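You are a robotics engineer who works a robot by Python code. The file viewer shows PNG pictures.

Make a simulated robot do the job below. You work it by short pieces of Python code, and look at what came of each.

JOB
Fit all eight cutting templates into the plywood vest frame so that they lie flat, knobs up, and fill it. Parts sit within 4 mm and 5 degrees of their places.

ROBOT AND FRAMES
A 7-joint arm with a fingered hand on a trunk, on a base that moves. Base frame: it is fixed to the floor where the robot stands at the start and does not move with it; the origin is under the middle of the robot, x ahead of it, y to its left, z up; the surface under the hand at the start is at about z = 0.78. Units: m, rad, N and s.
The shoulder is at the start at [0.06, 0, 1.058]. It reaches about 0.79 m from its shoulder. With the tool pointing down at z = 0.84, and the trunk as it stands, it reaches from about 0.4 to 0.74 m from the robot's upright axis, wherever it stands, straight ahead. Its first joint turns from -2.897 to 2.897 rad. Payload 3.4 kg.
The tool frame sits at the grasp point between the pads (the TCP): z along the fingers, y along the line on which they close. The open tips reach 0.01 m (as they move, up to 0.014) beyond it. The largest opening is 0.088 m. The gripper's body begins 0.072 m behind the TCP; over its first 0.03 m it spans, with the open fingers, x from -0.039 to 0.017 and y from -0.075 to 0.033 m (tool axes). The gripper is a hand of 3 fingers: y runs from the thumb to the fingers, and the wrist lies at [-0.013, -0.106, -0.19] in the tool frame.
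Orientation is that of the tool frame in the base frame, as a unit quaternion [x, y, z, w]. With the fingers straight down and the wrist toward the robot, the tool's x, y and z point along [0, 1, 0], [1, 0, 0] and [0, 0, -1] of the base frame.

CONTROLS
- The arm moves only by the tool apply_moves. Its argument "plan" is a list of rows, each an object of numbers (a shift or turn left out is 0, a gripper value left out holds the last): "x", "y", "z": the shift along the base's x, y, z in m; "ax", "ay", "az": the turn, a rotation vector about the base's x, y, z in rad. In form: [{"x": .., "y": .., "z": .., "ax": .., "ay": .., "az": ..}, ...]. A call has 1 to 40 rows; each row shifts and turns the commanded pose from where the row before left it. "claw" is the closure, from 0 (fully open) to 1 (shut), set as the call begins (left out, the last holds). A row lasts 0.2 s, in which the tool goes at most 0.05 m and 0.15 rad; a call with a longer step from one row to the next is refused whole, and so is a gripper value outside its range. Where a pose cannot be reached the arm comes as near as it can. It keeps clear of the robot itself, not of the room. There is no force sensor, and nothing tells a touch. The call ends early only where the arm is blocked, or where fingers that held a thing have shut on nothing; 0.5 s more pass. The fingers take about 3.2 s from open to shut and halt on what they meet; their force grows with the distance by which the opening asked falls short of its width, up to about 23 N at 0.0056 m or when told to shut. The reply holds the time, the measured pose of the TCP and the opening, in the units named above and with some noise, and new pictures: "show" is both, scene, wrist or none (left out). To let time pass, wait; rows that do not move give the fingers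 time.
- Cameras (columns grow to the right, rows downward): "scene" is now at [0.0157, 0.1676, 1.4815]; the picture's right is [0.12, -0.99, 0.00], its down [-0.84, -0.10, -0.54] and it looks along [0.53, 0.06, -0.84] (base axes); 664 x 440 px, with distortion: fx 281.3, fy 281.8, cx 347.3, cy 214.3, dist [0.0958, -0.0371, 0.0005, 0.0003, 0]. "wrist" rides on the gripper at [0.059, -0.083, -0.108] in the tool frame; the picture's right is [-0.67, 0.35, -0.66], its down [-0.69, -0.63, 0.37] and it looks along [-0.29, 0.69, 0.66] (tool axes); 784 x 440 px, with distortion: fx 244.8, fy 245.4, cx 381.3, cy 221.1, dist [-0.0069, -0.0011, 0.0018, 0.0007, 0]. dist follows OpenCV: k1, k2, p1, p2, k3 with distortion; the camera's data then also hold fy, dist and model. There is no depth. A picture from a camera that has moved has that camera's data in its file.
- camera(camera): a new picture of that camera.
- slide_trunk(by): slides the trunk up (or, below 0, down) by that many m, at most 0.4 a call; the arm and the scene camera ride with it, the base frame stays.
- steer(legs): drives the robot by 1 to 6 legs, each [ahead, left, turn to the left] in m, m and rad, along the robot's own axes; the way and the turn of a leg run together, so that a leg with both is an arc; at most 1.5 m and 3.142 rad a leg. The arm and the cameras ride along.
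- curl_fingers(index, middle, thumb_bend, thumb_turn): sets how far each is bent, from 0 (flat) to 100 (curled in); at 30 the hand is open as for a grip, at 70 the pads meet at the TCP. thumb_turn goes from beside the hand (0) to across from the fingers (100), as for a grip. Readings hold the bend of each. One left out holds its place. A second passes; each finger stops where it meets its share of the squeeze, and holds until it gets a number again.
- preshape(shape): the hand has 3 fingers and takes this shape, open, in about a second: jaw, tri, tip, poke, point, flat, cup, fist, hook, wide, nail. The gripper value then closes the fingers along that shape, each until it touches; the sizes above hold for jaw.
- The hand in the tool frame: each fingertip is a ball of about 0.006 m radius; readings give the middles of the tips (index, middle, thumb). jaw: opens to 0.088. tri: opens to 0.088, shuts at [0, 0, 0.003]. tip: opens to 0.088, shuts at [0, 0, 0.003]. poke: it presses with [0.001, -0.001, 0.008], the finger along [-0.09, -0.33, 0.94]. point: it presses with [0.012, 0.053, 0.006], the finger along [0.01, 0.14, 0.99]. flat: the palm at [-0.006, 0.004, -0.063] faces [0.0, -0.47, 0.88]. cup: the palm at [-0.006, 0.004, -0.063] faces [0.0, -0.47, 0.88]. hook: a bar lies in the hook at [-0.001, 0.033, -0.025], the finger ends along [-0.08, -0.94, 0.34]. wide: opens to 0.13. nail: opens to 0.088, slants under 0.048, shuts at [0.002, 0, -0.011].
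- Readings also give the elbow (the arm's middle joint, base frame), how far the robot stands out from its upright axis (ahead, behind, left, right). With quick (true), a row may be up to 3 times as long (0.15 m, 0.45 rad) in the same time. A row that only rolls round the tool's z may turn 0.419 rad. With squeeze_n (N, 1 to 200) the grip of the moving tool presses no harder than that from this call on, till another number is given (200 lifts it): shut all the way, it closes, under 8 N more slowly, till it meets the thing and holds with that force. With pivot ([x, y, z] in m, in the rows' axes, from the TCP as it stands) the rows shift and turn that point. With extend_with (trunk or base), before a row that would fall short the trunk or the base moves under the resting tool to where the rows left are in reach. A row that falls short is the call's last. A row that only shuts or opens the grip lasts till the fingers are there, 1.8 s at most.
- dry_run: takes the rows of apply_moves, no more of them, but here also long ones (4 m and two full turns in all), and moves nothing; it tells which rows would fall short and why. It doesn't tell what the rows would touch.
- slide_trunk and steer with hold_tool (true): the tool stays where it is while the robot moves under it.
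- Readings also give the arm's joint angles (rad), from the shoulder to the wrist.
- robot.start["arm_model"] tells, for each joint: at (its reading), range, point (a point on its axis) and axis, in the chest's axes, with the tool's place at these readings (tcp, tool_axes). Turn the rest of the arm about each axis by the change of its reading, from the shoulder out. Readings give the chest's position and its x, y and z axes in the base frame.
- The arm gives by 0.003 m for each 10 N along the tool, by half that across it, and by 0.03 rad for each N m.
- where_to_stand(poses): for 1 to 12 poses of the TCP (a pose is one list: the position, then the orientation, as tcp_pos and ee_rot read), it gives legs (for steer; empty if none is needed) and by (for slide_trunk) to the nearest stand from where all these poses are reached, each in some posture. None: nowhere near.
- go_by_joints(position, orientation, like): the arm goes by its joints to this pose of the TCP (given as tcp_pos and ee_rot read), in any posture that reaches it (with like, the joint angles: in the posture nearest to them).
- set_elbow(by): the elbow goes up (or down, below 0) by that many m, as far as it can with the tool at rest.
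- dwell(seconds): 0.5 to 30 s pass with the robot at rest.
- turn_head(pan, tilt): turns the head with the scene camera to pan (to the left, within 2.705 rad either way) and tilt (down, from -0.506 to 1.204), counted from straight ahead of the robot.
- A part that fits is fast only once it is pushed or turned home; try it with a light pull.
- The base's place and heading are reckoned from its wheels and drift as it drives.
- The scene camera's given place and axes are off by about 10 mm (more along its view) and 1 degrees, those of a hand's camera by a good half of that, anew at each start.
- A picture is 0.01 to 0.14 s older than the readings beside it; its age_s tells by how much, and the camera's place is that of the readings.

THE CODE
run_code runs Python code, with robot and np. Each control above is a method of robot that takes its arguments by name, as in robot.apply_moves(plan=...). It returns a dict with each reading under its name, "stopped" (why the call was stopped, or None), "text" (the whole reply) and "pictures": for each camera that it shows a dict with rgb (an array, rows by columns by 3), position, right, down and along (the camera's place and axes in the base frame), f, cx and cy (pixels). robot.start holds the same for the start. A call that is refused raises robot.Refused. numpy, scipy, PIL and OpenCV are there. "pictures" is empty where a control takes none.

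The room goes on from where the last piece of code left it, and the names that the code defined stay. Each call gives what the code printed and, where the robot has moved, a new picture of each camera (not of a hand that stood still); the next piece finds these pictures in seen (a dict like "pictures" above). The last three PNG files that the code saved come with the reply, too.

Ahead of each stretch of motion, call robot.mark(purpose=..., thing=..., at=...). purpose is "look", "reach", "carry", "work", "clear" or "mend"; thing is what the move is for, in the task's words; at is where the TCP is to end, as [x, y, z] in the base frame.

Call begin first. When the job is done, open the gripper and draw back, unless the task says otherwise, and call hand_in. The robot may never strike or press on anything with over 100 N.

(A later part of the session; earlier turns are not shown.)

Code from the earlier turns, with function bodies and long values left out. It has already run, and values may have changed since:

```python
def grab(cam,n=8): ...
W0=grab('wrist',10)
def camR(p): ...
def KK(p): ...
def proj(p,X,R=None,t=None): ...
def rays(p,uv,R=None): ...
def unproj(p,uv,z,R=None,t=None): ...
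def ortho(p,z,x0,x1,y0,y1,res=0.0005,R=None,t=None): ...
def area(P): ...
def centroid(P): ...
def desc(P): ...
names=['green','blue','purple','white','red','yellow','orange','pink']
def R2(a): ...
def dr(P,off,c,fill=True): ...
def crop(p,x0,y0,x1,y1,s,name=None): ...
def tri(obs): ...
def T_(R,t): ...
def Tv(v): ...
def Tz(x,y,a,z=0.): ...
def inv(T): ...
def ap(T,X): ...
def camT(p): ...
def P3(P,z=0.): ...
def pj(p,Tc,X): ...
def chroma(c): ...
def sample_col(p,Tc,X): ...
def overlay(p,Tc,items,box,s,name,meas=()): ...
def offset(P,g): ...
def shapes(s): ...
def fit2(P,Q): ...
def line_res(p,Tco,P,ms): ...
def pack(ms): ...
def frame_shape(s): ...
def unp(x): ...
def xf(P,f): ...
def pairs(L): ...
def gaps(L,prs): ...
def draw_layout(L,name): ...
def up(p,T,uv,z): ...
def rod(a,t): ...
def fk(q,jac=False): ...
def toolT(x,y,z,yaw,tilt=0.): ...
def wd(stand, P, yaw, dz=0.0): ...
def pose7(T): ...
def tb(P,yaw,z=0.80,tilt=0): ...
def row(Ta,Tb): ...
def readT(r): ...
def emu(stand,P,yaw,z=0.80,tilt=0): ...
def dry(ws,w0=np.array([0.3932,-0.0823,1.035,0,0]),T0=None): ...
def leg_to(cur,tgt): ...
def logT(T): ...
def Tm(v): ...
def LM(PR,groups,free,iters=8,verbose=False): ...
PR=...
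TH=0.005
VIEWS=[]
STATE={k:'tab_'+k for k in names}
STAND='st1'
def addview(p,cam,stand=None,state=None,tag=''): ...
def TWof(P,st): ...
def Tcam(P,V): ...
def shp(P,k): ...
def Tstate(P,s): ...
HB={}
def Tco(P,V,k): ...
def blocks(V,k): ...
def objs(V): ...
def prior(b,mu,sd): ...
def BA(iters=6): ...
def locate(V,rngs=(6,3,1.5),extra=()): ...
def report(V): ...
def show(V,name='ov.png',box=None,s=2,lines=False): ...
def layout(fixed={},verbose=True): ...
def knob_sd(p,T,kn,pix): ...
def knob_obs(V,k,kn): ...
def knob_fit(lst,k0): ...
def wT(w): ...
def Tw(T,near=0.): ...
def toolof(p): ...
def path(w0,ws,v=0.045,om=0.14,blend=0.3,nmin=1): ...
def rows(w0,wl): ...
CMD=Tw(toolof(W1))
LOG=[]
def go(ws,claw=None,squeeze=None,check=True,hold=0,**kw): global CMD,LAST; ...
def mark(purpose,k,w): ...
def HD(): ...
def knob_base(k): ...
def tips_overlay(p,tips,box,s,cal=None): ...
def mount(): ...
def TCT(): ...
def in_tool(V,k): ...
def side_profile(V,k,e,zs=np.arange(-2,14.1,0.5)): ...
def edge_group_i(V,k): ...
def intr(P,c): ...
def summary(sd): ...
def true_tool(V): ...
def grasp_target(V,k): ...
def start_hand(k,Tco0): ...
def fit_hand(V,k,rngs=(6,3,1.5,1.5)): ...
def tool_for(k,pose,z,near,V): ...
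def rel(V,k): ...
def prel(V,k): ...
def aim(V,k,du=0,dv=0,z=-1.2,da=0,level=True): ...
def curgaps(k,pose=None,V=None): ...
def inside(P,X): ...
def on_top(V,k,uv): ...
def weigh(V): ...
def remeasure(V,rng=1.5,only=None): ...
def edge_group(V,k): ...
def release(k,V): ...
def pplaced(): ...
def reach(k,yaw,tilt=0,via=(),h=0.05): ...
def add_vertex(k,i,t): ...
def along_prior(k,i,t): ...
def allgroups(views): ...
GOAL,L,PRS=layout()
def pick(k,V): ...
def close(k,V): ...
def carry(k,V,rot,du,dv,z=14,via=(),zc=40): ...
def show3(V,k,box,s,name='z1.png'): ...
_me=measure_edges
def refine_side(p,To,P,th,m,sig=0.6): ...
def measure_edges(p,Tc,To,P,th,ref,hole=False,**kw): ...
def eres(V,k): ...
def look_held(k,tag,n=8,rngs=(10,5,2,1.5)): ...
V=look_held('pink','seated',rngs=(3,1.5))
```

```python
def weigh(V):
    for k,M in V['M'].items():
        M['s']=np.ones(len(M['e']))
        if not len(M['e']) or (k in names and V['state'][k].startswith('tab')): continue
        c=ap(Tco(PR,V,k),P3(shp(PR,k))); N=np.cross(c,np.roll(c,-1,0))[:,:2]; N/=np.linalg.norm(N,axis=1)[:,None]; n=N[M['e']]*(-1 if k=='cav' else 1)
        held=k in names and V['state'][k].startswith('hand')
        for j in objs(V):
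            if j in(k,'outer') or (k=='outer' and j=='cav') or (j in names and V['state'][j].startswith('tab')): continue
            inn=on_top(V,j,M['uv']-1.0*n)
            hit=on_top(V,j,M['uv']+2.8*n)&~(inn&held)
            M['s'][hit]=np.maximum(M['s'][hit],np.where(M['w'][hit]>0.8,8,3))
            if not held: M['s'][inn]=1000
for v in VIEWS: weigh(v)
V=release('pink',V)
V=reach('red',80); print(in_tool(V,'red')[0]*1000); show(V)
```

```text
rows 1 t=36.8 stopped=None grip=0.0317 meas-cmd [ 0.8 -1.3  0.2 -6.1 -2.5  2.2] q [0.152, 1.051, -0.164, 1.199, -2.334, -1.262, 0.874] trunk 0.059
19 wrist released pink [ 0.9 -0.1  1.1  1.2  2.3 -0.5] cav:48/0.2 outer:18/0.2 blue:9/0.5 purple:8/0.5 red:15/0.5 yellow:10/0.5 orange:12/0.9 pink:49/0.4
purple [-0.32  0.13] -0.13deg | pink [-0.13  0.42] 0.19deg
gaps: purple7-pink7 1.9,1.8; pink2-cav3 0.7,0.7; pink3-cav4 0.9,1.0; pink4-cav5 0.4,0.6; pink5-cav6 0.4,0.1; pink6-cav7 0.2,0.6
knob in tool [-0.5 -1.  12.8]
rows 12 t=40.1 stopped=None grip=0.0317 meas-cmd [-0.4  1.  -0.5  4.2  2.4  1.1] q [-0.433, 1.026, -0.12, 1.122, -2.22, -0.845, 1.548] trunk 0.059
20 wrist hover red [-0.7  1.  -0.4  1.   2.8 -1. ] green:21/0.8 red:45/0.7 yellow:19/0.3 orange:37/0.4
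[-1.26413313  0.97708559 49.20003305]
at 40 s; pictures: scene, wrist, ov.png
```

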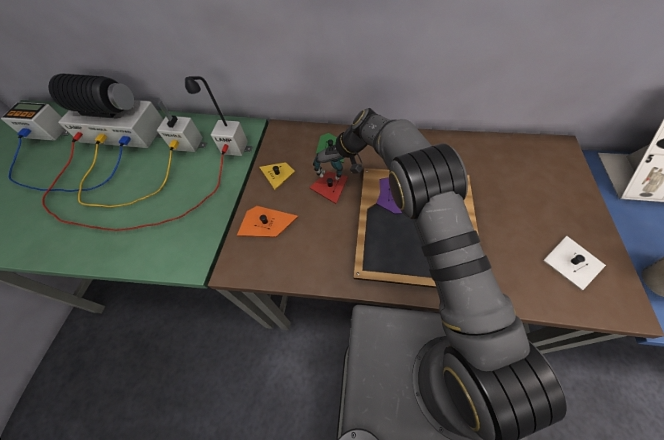

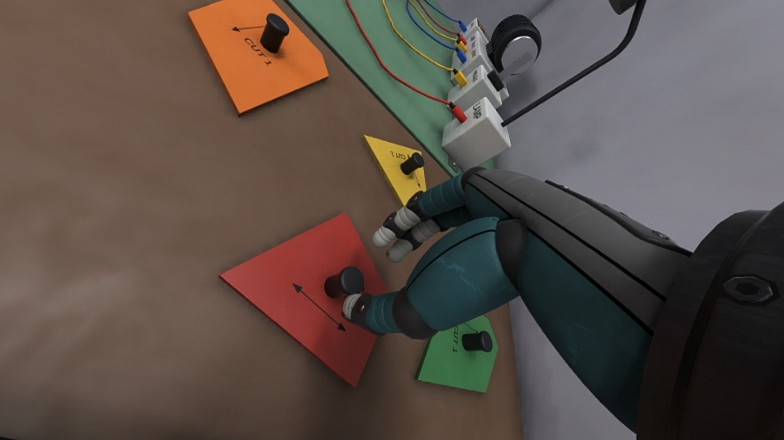

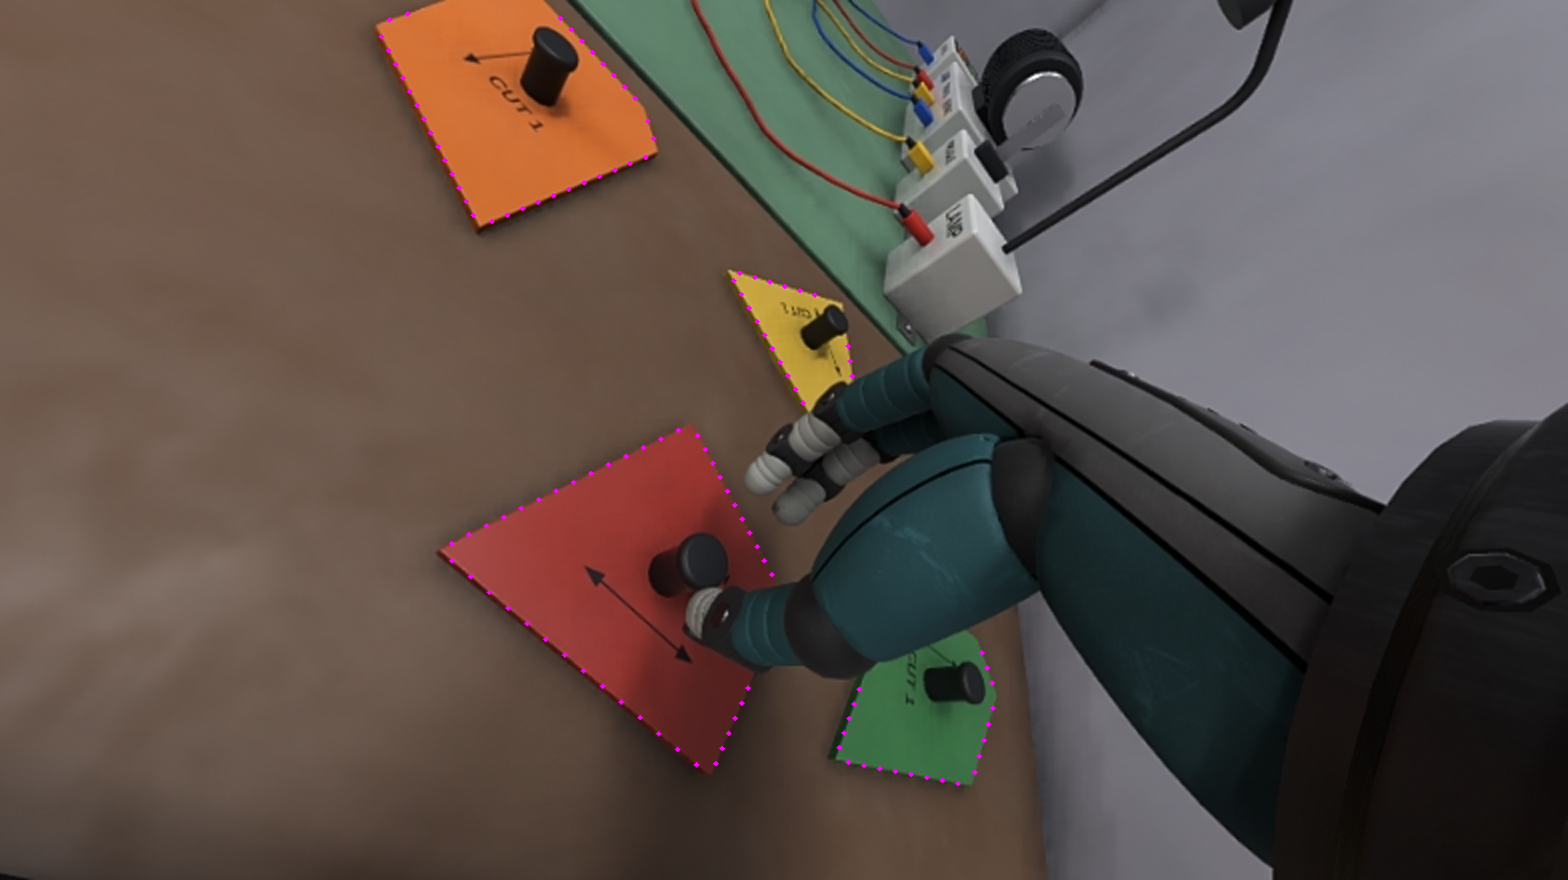

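```python
eres(V,'red'); show3(V,'red',(210,200,400,400),5)
def preview(k,rot,du=0,dv=0,via=()):
    V=VIEWS[-1]; w=grasp_target(V,k); a=w.copy(); a[2]+=0.047
    Ttp=inv(wT(w))@TWof(PR,STAND)@Tstate(PR,STATE[k]); e=Tw(TWof(PR,STAND)@Tz(*GOAL[k],-0.001)@inv(Ttp),w[3]+np.radians(rot)); b=e.copy(); b[2]+=0.041
    print('place yaw',np.degrees(e[3]-HD()).round(1),dryw([w,a,*[f(a,b) for f in via],b,e]))
def dryw(ws):
    w0=CMD; L=[]
    for w in ws:
        n=int(abs(w[3]-w0[3])/0.6)+1; L+=[w0+(w-w0)*(i+1)/n for i in range(n)]; w0=w
    return robot.dry_run(plan=rows(CMD,L))['text'].split('\n')[0]
preview('red',-166)
```

```text
red e0:n14 w0.0 r+0.05 e1:n14 w2.6 r-0.11 e2:n6 w0.0 r+0.16 e3:n11 w0.0 r-0.05
knob in tool [-1.3  1.  49.2]
place yaw -87.0 every row is in reach
at 40 s; pictures: scene, wrist, z1.png
```

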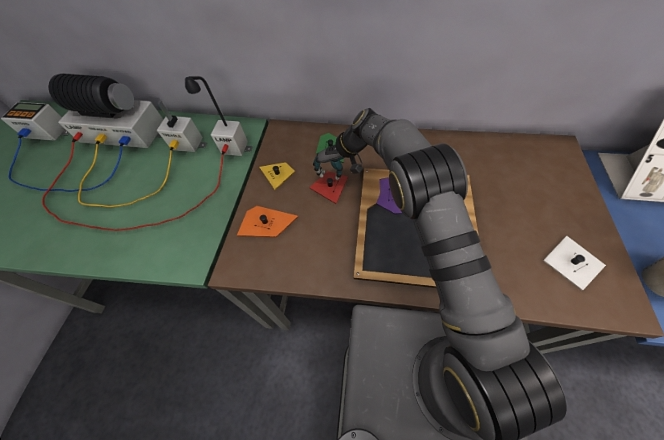

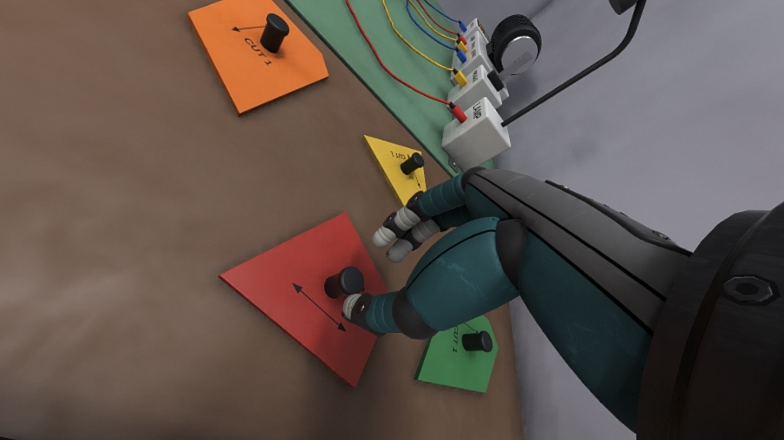

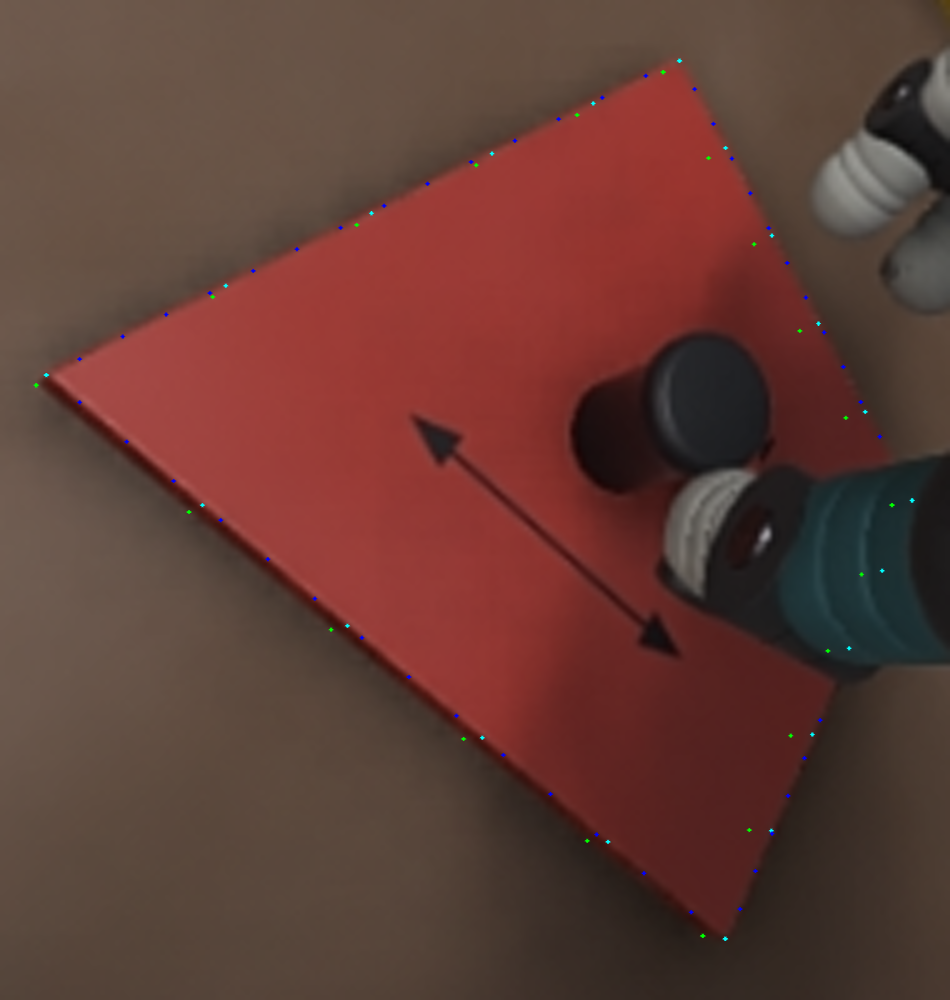

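```python
V=pick('red',V)
if STATE['red'].startswith('hand'):
    cost,sd=BA(3); GOAL,L,PRS=layout(verbose=False); pplaced()
    V=carry('red',V,-166,5,5); show(V)
```

```text
knob in tool [-1.3  1.  49.2]
rows 4 t=41.4 stopped=None grip=0.0317 meas-cmd [ 0.7 -1.1  0.3 -4.7  1.2  0.9] q [-0.403, 1.103, -0.07, 1.103, -2.225, -0.785, 1.511] trunk 0.059
at [-1.   2.  14.8]
rows 1 t=43.2 stopped=None grip=0.0059 meas-cmd [ 0.6 -1.1  0.2 -4.5  1.2  0.6] q [-0.403, 1.101, -0.068, 1.103, -2.224, -0.784, 1.51] trunk 0.059
[[0.0051, 0.0059, 0.0043], [-0.008, 0.0098, 0.0032], [-0.0007, -0.0121, 0.0027]]
in hand: knob [-3.29 -0.85 14.02] normal(mrad) [-10.  10.] yaw 92.51 sd [0.1 0.  0.1 2.9 1.9 0.9] n 40
22 wrist closed red [-0.6  0.1  1.1  1.  -0.8 -1.3] red:40/0.3 green:23/0.3 yellow:21/0.3 orange:26/0.3
purple [-0.42  0.06] -0.04deg | pink [-0.19  0.48] 0.15deg
place yaw -87.9
rows 27 t=49.4 stopped=None grip=0.0051 meas-cmd [-0.5  0.6 -1.7 -0.2 -4.6  2.4] q [-0.953, 0.585, -0.264, 2.042, -0.415, 1.0, 2.548] trunk 0.059
in hand: knob [-4.43  0.34 15.57] normal(mrad) [71.  0.] yaw 97.75 sd [0.1 0.  0.3 7.4 4.3 2.8] n 26
23 wrist over place red [ 0.2 -1.3  0.5  1.8  1.9  1.7] red:30/0.2 cav:48/0.6 outer:32/0.5 purple:32/1.3 white:13/0.7 pink:22/0.4
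red e0:n7 w0.0 r+0.01 e1:n13 w3.8 r+0.02 e2:n10 w0.0 r-0.00
red du,dv [6.57 4.43] z 11.99 yaw(deg) -5.26 tilt [-5. 75.] corner z [10.6  7.2 15.2 16. ]
gaps: red1-cav14 13.0,2.7; red2-cav0 9.2,3.3
at 49 s; pictures: scene, wrist, ov.png
```

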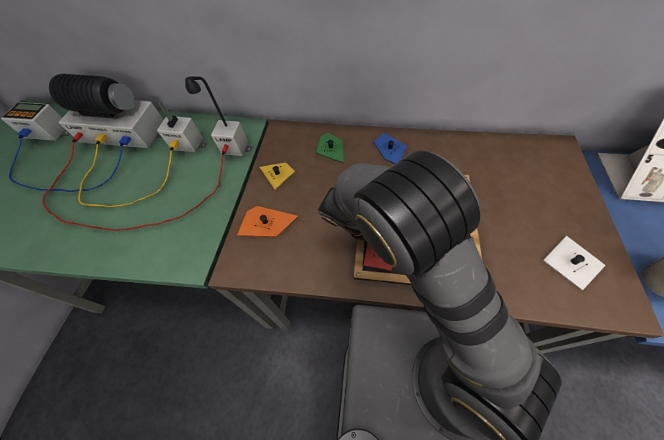

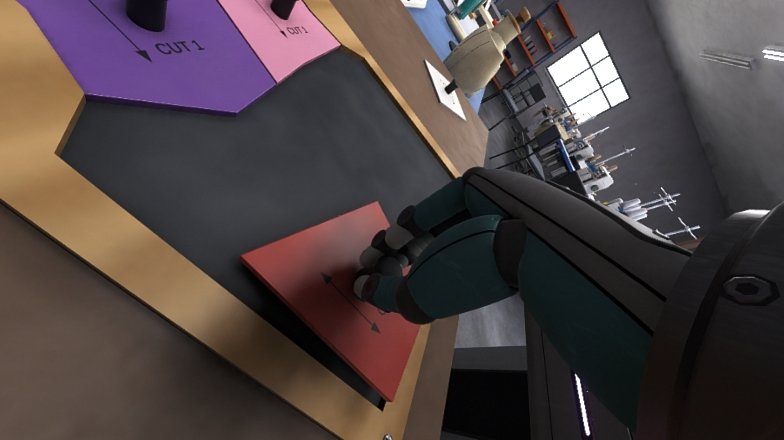

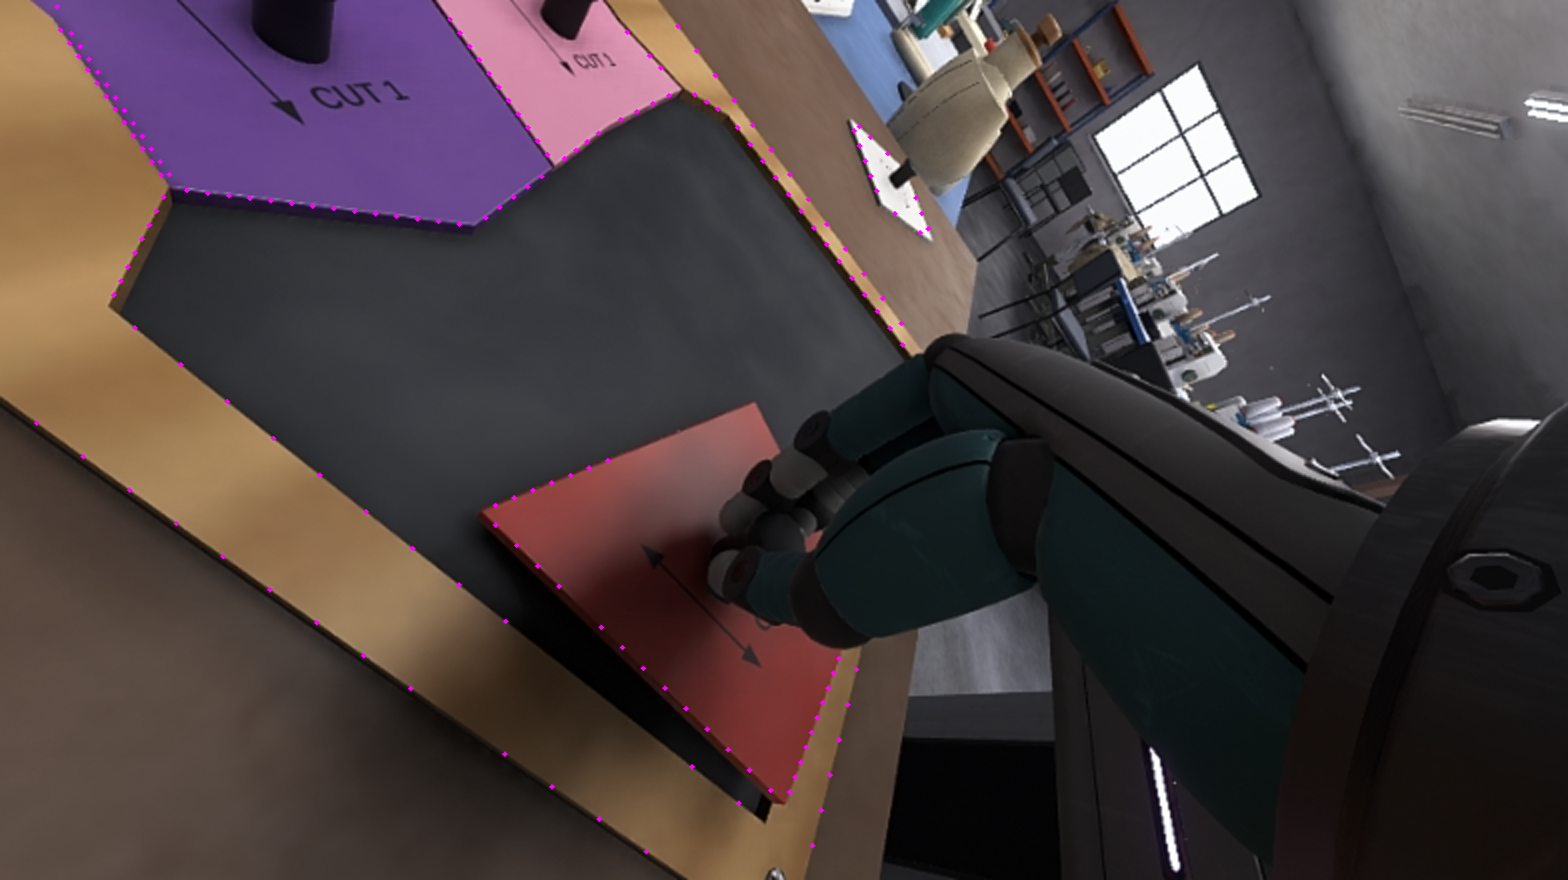

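```python
_me2=measure_edges
def measure_edges(p,Tc,To,P,th,ref,hole=False,**kw):
    ms=_me2(p,Tc,To,P,th,ref,hole=hole,**kw)
    if th==TH and p['rgb'].shape[1]>700 and np.linalg.norm(To[:3,3])<0.25 and ref.min()<0.5*ref.max():
        have={tuple(m['X'].round(5)) for m in ms}; r2=ref*0.5+0.35*ref.max()
        ms+=[m for m in _me2(p,Tc,To,P,th,r2,hole=hole,**kw) if tuple(m['X'].round(5)) not in have and m['w']<0.3 and (chroma(m['top'])-chroma(m['bg']+5))@chroma(ref)>0.02]
    return ms
fit_hand(V,'red',(4,4,2)); eres(V,'red'); locate(V,(2,)); cost,sd=BA(3); report(V); pplaced(); prel(V,'red'); print(LAST['fingertips'])
show3(V,'red',(220,180,450,420),4.5)
```

```text
in hand: knob [-4.47  0.35 15.4 ] normal(mrad) [69. -5.] yaw 97.71 sd [0.1 0.  0.1 3.5 1.7 1.1] n 40
red e0:n14 w0.0 r-0.04 e1:n13 w3.7 r-0.00 e2:n10 w0.0 r-0.04 e3:n3 w0.0 r+0.08
23 wrist over place red [ 0.2 -1.1  0.3  1.9  1.6  1.8] red:40/0.3 cav:48/0.4 outer:32/0.3 purple:44/3.8 white:13/0.7 pink:22/0.3
purple [-0.22 -0.3 ] 0.18deg | pink [-0.15  0.47] 0.14deg
red du,dv [6.58 4.38] z 12.15 yaw(deg) -5.23 tilt [-11.  74.] corner z [11.1  7.2 15.1 16.3]
[[0.0053, 0.0051, 0.0046], [-0.01, 0.0097, 0.0019], [0.0001, -0.0121, 0.0038]]
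at 49 s; pictures: z1.png
```

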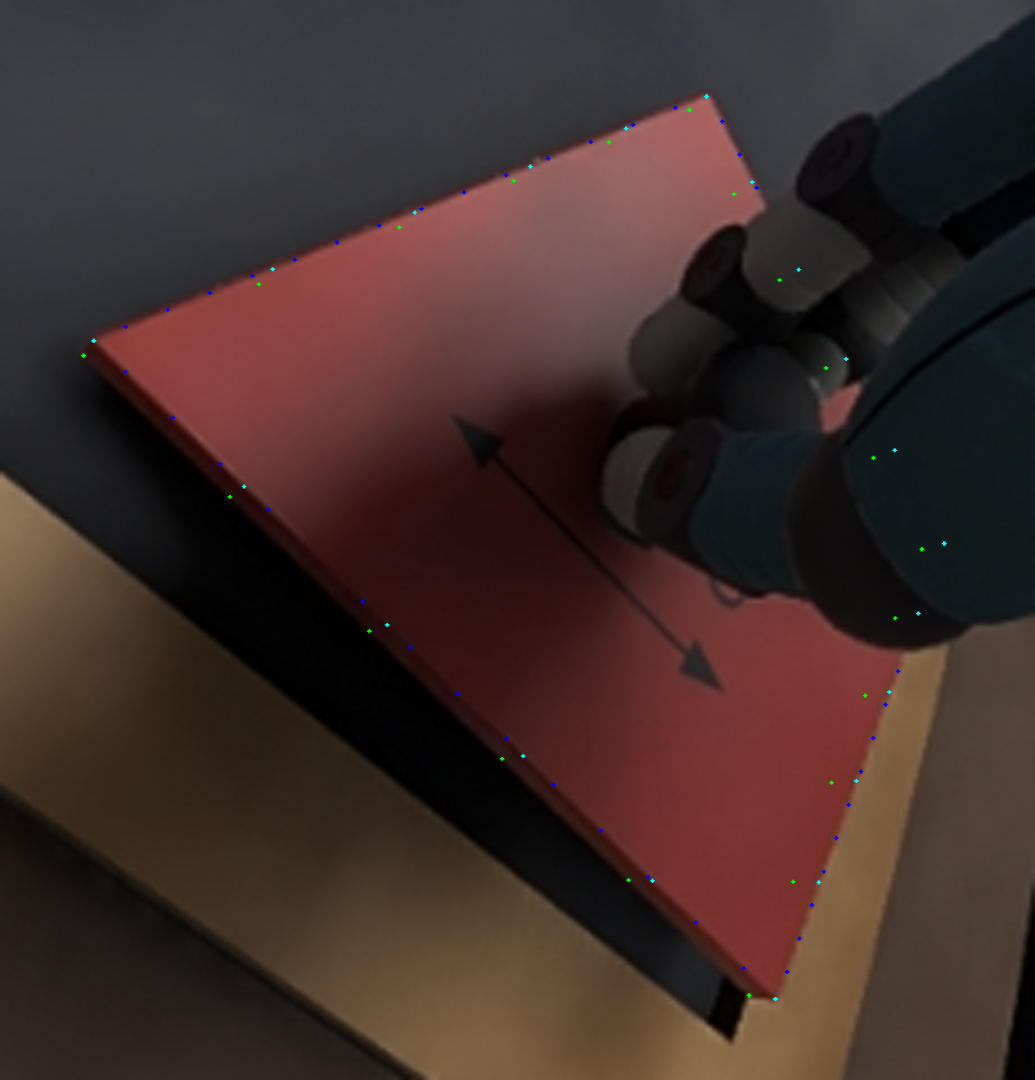

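```python
def measure_edges(p,Tc,To,P,th,ref,hole=False,**kw):
    ms=_me2(p,Tc,To,P,th,ref,hole=hole,**kw)
    if th==TH and p['rgb'].shape[1]>700 and np.linalg.norm((TCT()@To)[:2,3])<0.03 and ref.min()<0.45*ref.max():
        have={tuple(m['X'].round(5)) for m in ms}; r2=ref*0.5+0.35*ref.max()
        ms+=[m for m in _me2(p,Tc,To,P,th,r2,hole=hole,**kw) if tuple(m['X'].round(5)) not in have and m['w']<0.3 and (chroma(m['top'])-chroma(m['bg']+5))@chroma(ref)>0.02]
    return ms
remeasure(V,2); eres(V,'purple'); eres(V,'cav')
for m in V['M']['purple']['raw'][::3]: print(m['e'],round(m['d'],2),round(m['w'],1),m['top'].round(),m['side'].round(),round(m['rms'],3),m.get('lit'))
r=go([aim(V,'red',4,4,9),aim(V,'red',4,4,1.5)],v=[0.004,0.004],om=0.05)
V=look_held('red','in recess',rngs=(4,2)); prel(V,'red'); curgaps('red',V=V); print(LAST['fingertips'])
show3(V,'red',(220,180,450,420),4)
```

```text
purple e3:n2 w6.2 r-0.07 e4:n11 w3.5 r-1.46 e5:n14 w6.5 r+0.03 e6:n5 w2.6 r-0.07 e7:n12 w0.0 r+1.76
cav e1:n14 w4.9 r+0.01 e2:n3 w5.6 r-0.01 e12:n12 w0.0 r+0.31 e13:n8 w6.7 r+0.01 e14:n11 w0.0 r-0.12
3 -0.73 6.2 [101.  69. 124.] [179. 142. 106.] 0.066 None
4 -1.09 3.5 [ 91.  61. 112.] [172. 138. 102.] 0.064 True
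4 -1.29 3.5 [ 92.  61. 113.] [161. 128.  92.] 0.064 True
4 -1.43 3.5 [ 92.  61. 114.] [144. 108.  76.] 0.065 True
4 -1.53 3.4 [ 91.  60. 111.] [147. 111.  77.] 0.078 True
5 0.1 7.2 [114.  84. 147.] [33. 19. 47.] 0.077 None
5 0.15 6.8 [116.  87. 149.] [30. 17. 45.] 0.082 None
5 0.24 6.3 [113.  83. 146.] [29. 17. 43.] 0.06 None
5 0.19 5.9 [113.  82. 147.] [30. 17. 44.] 0.059 None
6 -0.1 2.7 [111.  80. 144.] [43. 29. 59.] 0.054 None
6 0.17 2.5 [116.  86. 150.] [49. 35. 65.] 0.055 None
7 1.89 0 [80. 46. 88.] [219. 150. 174.] 0.093 None
7 1.92 0 [80. 46. 87.] [219. 150. 173.] 0.088 None
7 1.94 0 [78. 44. 83.] [223. 153. 177.] 0.092 None
7 2.02 0 [72. 39. 77.] [223. 155. 179.] 0.083 None
rows 6 t=50.9 stopped=None grip=0.0051 meas-cmd [-0.2  0.7  0.2 -1.1  3.9 -1.5] q [-1.03, 0.574, -0.286, 2.129, -0.515, 0.878, 2.649] trunk 0.059
in hand: knob [-4.47  0.35 15.3 ] normal(mrad) [70. -5.] yaw 97.55 sd [0.1 0.  0.1 3.4 1.8 1. ] n 40
24 wrist in recess [ 0.1 -0.2  1.4 -1.1 -0.4 -0.6] red:40/0.3 cav:55/0.4 outer:32/0.3 purple:42/1.2 white:14/0.7 pink:24/0.4
red e0:n14 w0.0 r-0.01 e1:n13 w3.7 r+0.02 e2:n10 w0.0 r-0.01 e3:n3 w0.0 r+0.02
red du,dv [3.56 3.55] z 2.22 yaw(deg) 0.14 tilt [ 2. -7.] corner z [2.3 2.7 1.9 1.8]
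gaps: red1-cav14 4.4,4.2; red2-cav0 4.1,4.8
[[0.0053, 0.0051, 0.0046], [-0.01, 0.0097, 0.0019], [0.0001, -0.0121, 0.0038]]
at 51 s; pictures: scene, wrist, z1.png
```

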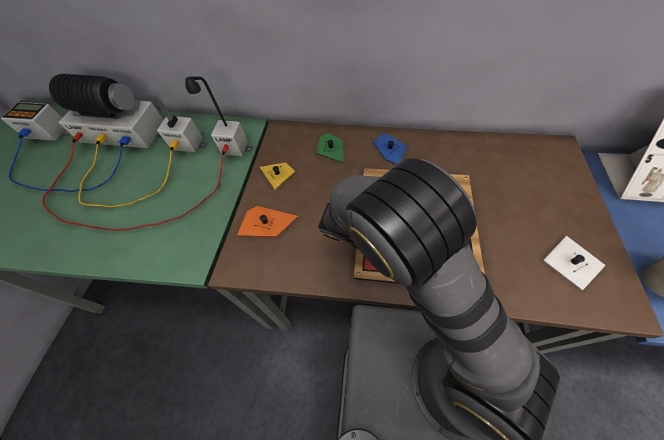

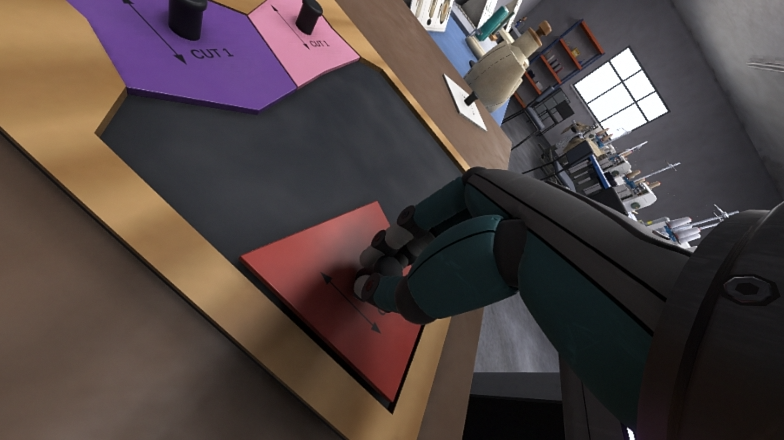

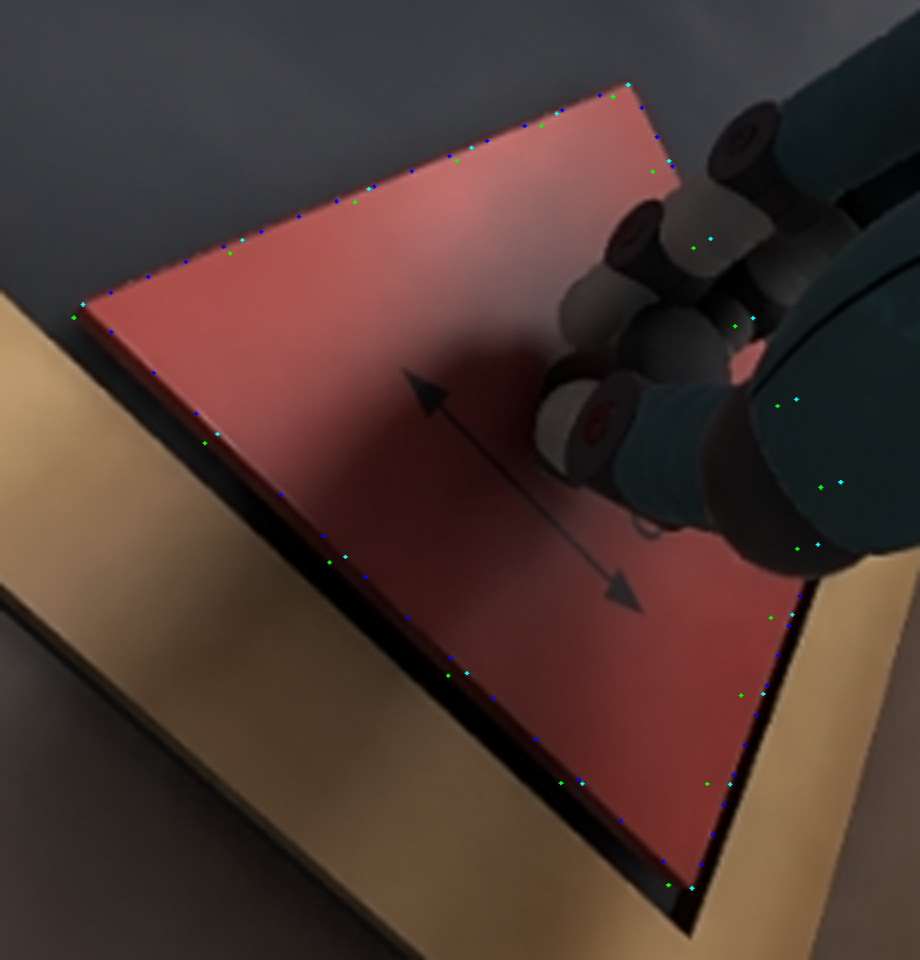

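```python
_w0=weigh
def weigh(V):
    _w0(V)
    for k,M in V['M'].items():
        if k in names and V['state'][k].startswith('pl'): M['s'][M['s']>1]=np.maximum(M['s'][M['s']>1],25)
        elif k in names and len(M['e']):
            lit=np.array([bool(m.get('lit')) for m in M['raw']]); M['s'][lit&(M['s']>1)]=100
for v in VIEWS: weigh(v)
locate(V,(2,)); prel(V,'red')
r=go([aim(V,'red',-0.9,-0.9,0.6),aim(V,'red',-0.9,-0.9,-1.3)],v=[0.003,0.0015])
V=look_held('red','seated',rngs=(3,1.5)); prel(V,'red'); curgaps('red',V=V)
show3(V,'red',(220,180,450,420),4)
```

```text
red du,dv [3.56 3.51] z 2.21 yaw(deg) 0.15 tilt [ 2. -7.] corner z [2.3 2.7 1.9 1.8]
rows 5 t=52.3 stopped=None grip=0.0058 meas-cmd [-0.1  1.1 -0.3 -0.3  2.9 -0.9] q [-1.033, 0.588, -0.276, 2.119, -0.503, 0.885, 2.653] trunk 0.059
in hand: knob [-4.67  0.2  14.7 ] normal(mrad) [93. -4.] yaw 97.93 sd [0.1 0.1 0.2 5.9 3.2 1.6] n 36
25 wrist seated [ 0.4 -1.1  1.2  1.2  0.  -0.8] red:35/0.1 cav:47/0.2 outer:32/0.2 purple:27/0.5 white:14/0.7 pink:21/0.1
red e0:n14 w0.0 r-0.00 e1:n8 w3.7 r-0.01 e2:n10 w0.0 r+0.01 e3:n3 w0.0 r-0.02
red du,dv [-0.51 -0.34] z -0.42 yaw(deg) -0.26 tilt [-3. 23.] corner z [-0.9 -1.9  0.6  0.8]
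gaps: red1-cav14 0.7,-0.2; red2-cav0 0.5,0.7
at 52 s; pictures: scene, wrist, z1.png
```

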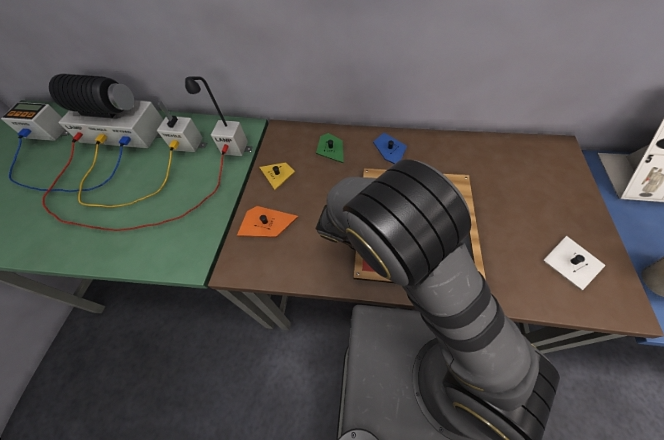

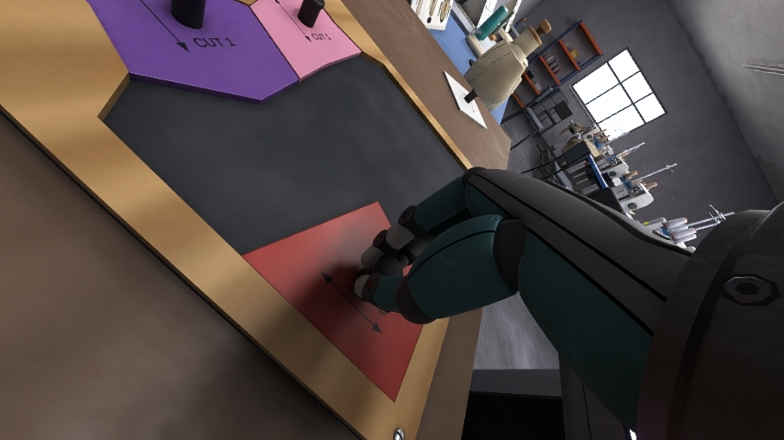

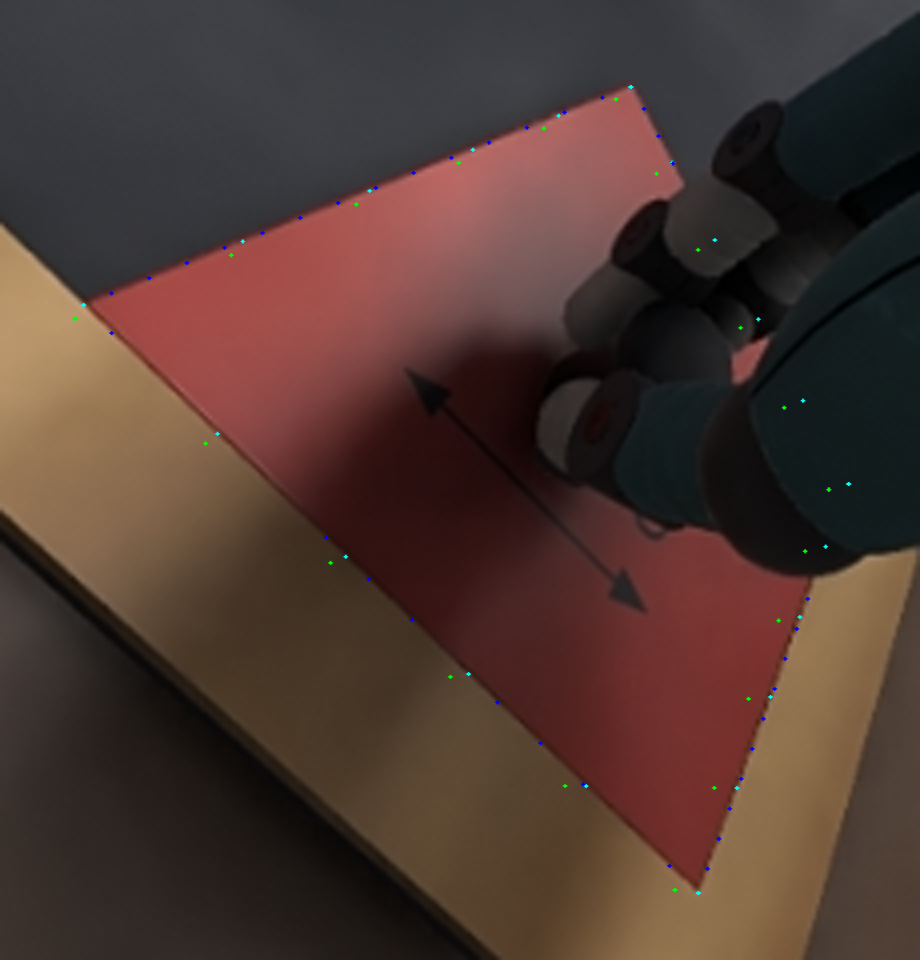

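```python
V=release('red',V)
W=TWof(PR,STAND); ch=np.mean([l[2]['chest position'] for l in LOG],0); ax=np.mean([l[2]['chest axes'][0] for l in LOG],0)
print('axis in vest',ap(inv(W),ch),'heading',np.degrees(np.arctan2(ax[1],ax[0])-HD()))
print('edge',up(W0,Tcam(PR,VIEWS[1]),[(0,360),(398,405)],-0.012).round(3))
PICK={k:PR['tab_'+k][:2]*1e-3 for k in names}; PLACE={k:GOAL[k][:2] for k in names}; ROT={k:(GOAL[k][2]-PR['tab_'+k][2]*1e-3+np.pi)%(2*np.pi)-np.pi for k in names}
v0=ap(inv(W),ch)[1]
for u0 in (-0.14,-0.17,-0.19):
    for k,ys in (('yellow',(0,20,40)),('blue',(-20,-10,0,10)),('green',(-20,0,10,20,40)),('orange',(-20,0,20,60,120)),('white',(-90,-60,-40,-20))):
        print(u0,k,np.degrees(ROT[k]).round(),[(y,round(wd((u0,v0),PICK[k],np.radians(y)),3),round(wd((u0,v0),PLACE[k],np.radians(y)+ROT[k]),3)) for y in ys].__repr__().replace('np.float64',''))
```

```text
rows 1 t=53.6 stopped=None grip=0.0327 meas-cmd [-1.   0.2 -0.4  2.2  3.  -0.6] q [-1.035, 0.588, -0.274, 2.119, -0.503, 0.885, 2.653] trunk 0.059
26 wrist released red [-0.3 -0.6  0.5 -0.7  1.   0.2] cav:44/0.2 outer:31/0.2 purple:27/0.6 white:14/0.7 red:25/0.2 pink:21/0.1
purple [-0.22 -0.3 ] 0.18deg | red [-0.48 -0.55] -0.04deg | pink [-0.15  0.47] 0.14deg
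gaps: red1-cav14 0.5,0.0; red2-cav0 0.1,0.6
knob in tool [-4.   1.1 15.5]
axis in vest [ 0.03459234 -0.28445367  0.26596332] heading 0.12625834918940101
edge [[ 0.08  -0.07  -0.012]
 [ 0.52  -0.067 -0.012]]
-0.14 yellow 50.0 [(0, (0.507), (0.304)), (20, (0.498), (0.337)), (40, (0.504), (0.365))]
-0.14 blue -144.0 [(-20, (0.57), (0.412)), (-10, (0.569), (0.398)), (0, (0.571), (0.382)), (10, (0.578), (0.365))]
-0.14 green 2.0 [(-20, (0.578), (0.274)), (0, (0.567), (0.279)), (10, (0.567), (0.288)), (20, (0.571), (0.3)), (40, (0.589), (0.331))]
-0.14 orange -80.0 [(-20, (0.397), (0.401)), (0, (0.368), (0.369)), (20, (0.35), (0.346)), (60, (0.362), (0.345)), (120, (0.46), (0.436))]
-0.14 white -123.0 [(-90, (0.514), (0.5)), (-60, (0.504), (0.492)), (-40, (0.517), (0.475)), (-20, (0.542), (0.449))]
-0.17 yellow 50.0 [(0, (0.492), (0.326)), (20, (0.484), (0.358)), (40, (0.492), (0.385))]
-0.17 blue -144.0 [(-20, (0.573), (0.426)), (-10, (0.572), (0.411)), (0, (0.576), (0.394)), (10, (0.583), (0.376))]
-0.17 green 2.0 [(-20, (0.571), (0.278)), (0, (0.561), (0.287)), (10, (0.562), (0.297)), (20, (0.567), (0.311)), (40, (0.586), (0.344))]
-0.17 orange -80.0 [(-20, (0.374), (0.412)), (0, (0.346), (0.381)), (20, (0.331), (0.36)), (60, (0.347), (0.364)), (120, (0.447), (0.458))]
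-0.17 white -123.0 [(-90, (0.539), (0.512)), (-60, (0.531), (0.501)), (-40, (0.544), (0.482)), (-20, (0.57), (0.455))]
-0.19 yellow 50.0 [(0, (0.482), (0.341)), (20, (0.476), (0.373)), (40, (0.485), (0.399))]
-0.19 blue -144.0 [(-20, (0.575), (0.436)), (-10, (0.576), (0.42)), (0, (0.58), (0.403)), (10, (0.588), (0.386))]
-0.19 green 2.0 [(-20, (0.566), (0.283)), (0, (0.558), (0.294)), (10, (0.56), (0.305)), (20, (0.565), (0.32)), (40, (0.586), (0.353))]
-0.19 orange -80.0 [(-20, (0.36), (0.42)), (0, (0.333), (0.39)), (20, (0.318), (0.37)), (60, (0.339), (0.378)), (120, (0.44), (0.473))]
-0.19 white -123.0 [(-90, (0.556), (0.52)), (-60, (0.548), (0.508)), (-40, (0.562), (0.487)), (-20, (0.588), (0.459))]
at 54 s; pictures: scene, wrist
```

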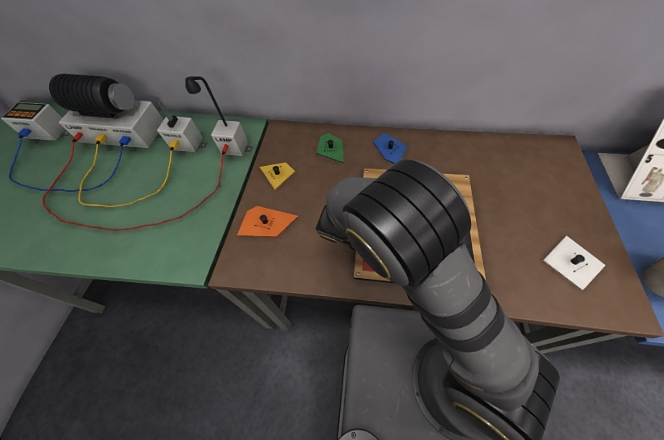

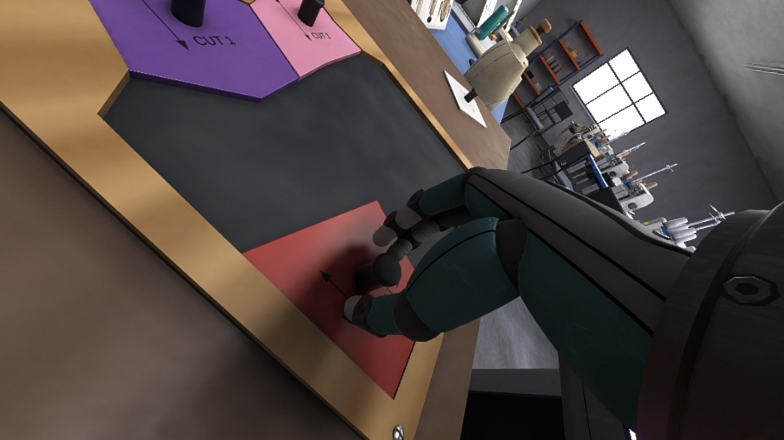

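```python
shift=0.185
K=knob_base('yellow'); hdv=HD(); left=np.array([-np.sin(hdv),np.cos(hdv),0])
w=np.r_[K+[0,0,0.06]-left*shift,hdv+np.radians(20),0,0]
a=CMD.copy(); a[2]+=0.042
mark('reach','yellow',K+[0,0,0.015])
go([a,w],v=[0.02,0.045],blend=0.45)
def drive(lg):
    global CMD,STAND
    Tb=toolof(LAST['pictures']['wrist']); r=robot.steer(legs=[lg]); print(r['text'].split('\n')[0],r['stopped'],r['robot x, y, heading'])
    p=grab('wrist',8); CMD=CMD+Tw(toolof(p),CMD[3])-Tw(Tb,CMD[3]); s='st%d'%(int(STAND[2:])+1); PR[s]=PR[STAND].copy(); STAND=s
    return p
p=drive([0.002,shift,0.0])
Vs=addview(grab('scene',3),'scene',tag='stand L'); locate(Vs,(6,3,1.5),extra=[STAND]); report(Vs); print(PR[STAND]-PR['st1'])
V=addview(p,'wrist',tag='hover yellow'); locate(V,(10,5,2,1.5)); report(V); print(in_tool(V,'yellow')[0]*1000); show(V)
```

```text
rows 17 t=57.6 stopped=None grip=0.0325 meas-cmd [-1.2 -0.1 -0.5 -0.4 -4.3  4.8] q [-0.309, 0.901, 0.284, 1.353, -0.836, 0.36, 0.778] trunk 0.059
clock: 59.5 None [-0.0019, 0.1979, 0.328]
27 scene stand L [-0.  -0.3 -0.5 -0.1 -0.6  0.4] cav:25/0.2 outer:33/0.3 white:12/0.2 red:2/0.2 yellow:10/0.3 orange:21/0.3 pink:9/0.1
[ 0.98338169 -0.06793699 -1.4977022 ]
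28 wrist hover yellow [-0.5 -0.3 -1.   0.4 -0.1  0.3] green:26/0.8 blue:8/0.8 yellow:41/0.3
[-1.34791987 -2.38431631 58.68208616]
at 59 s; pictures: scene, wrist, ov.png
```

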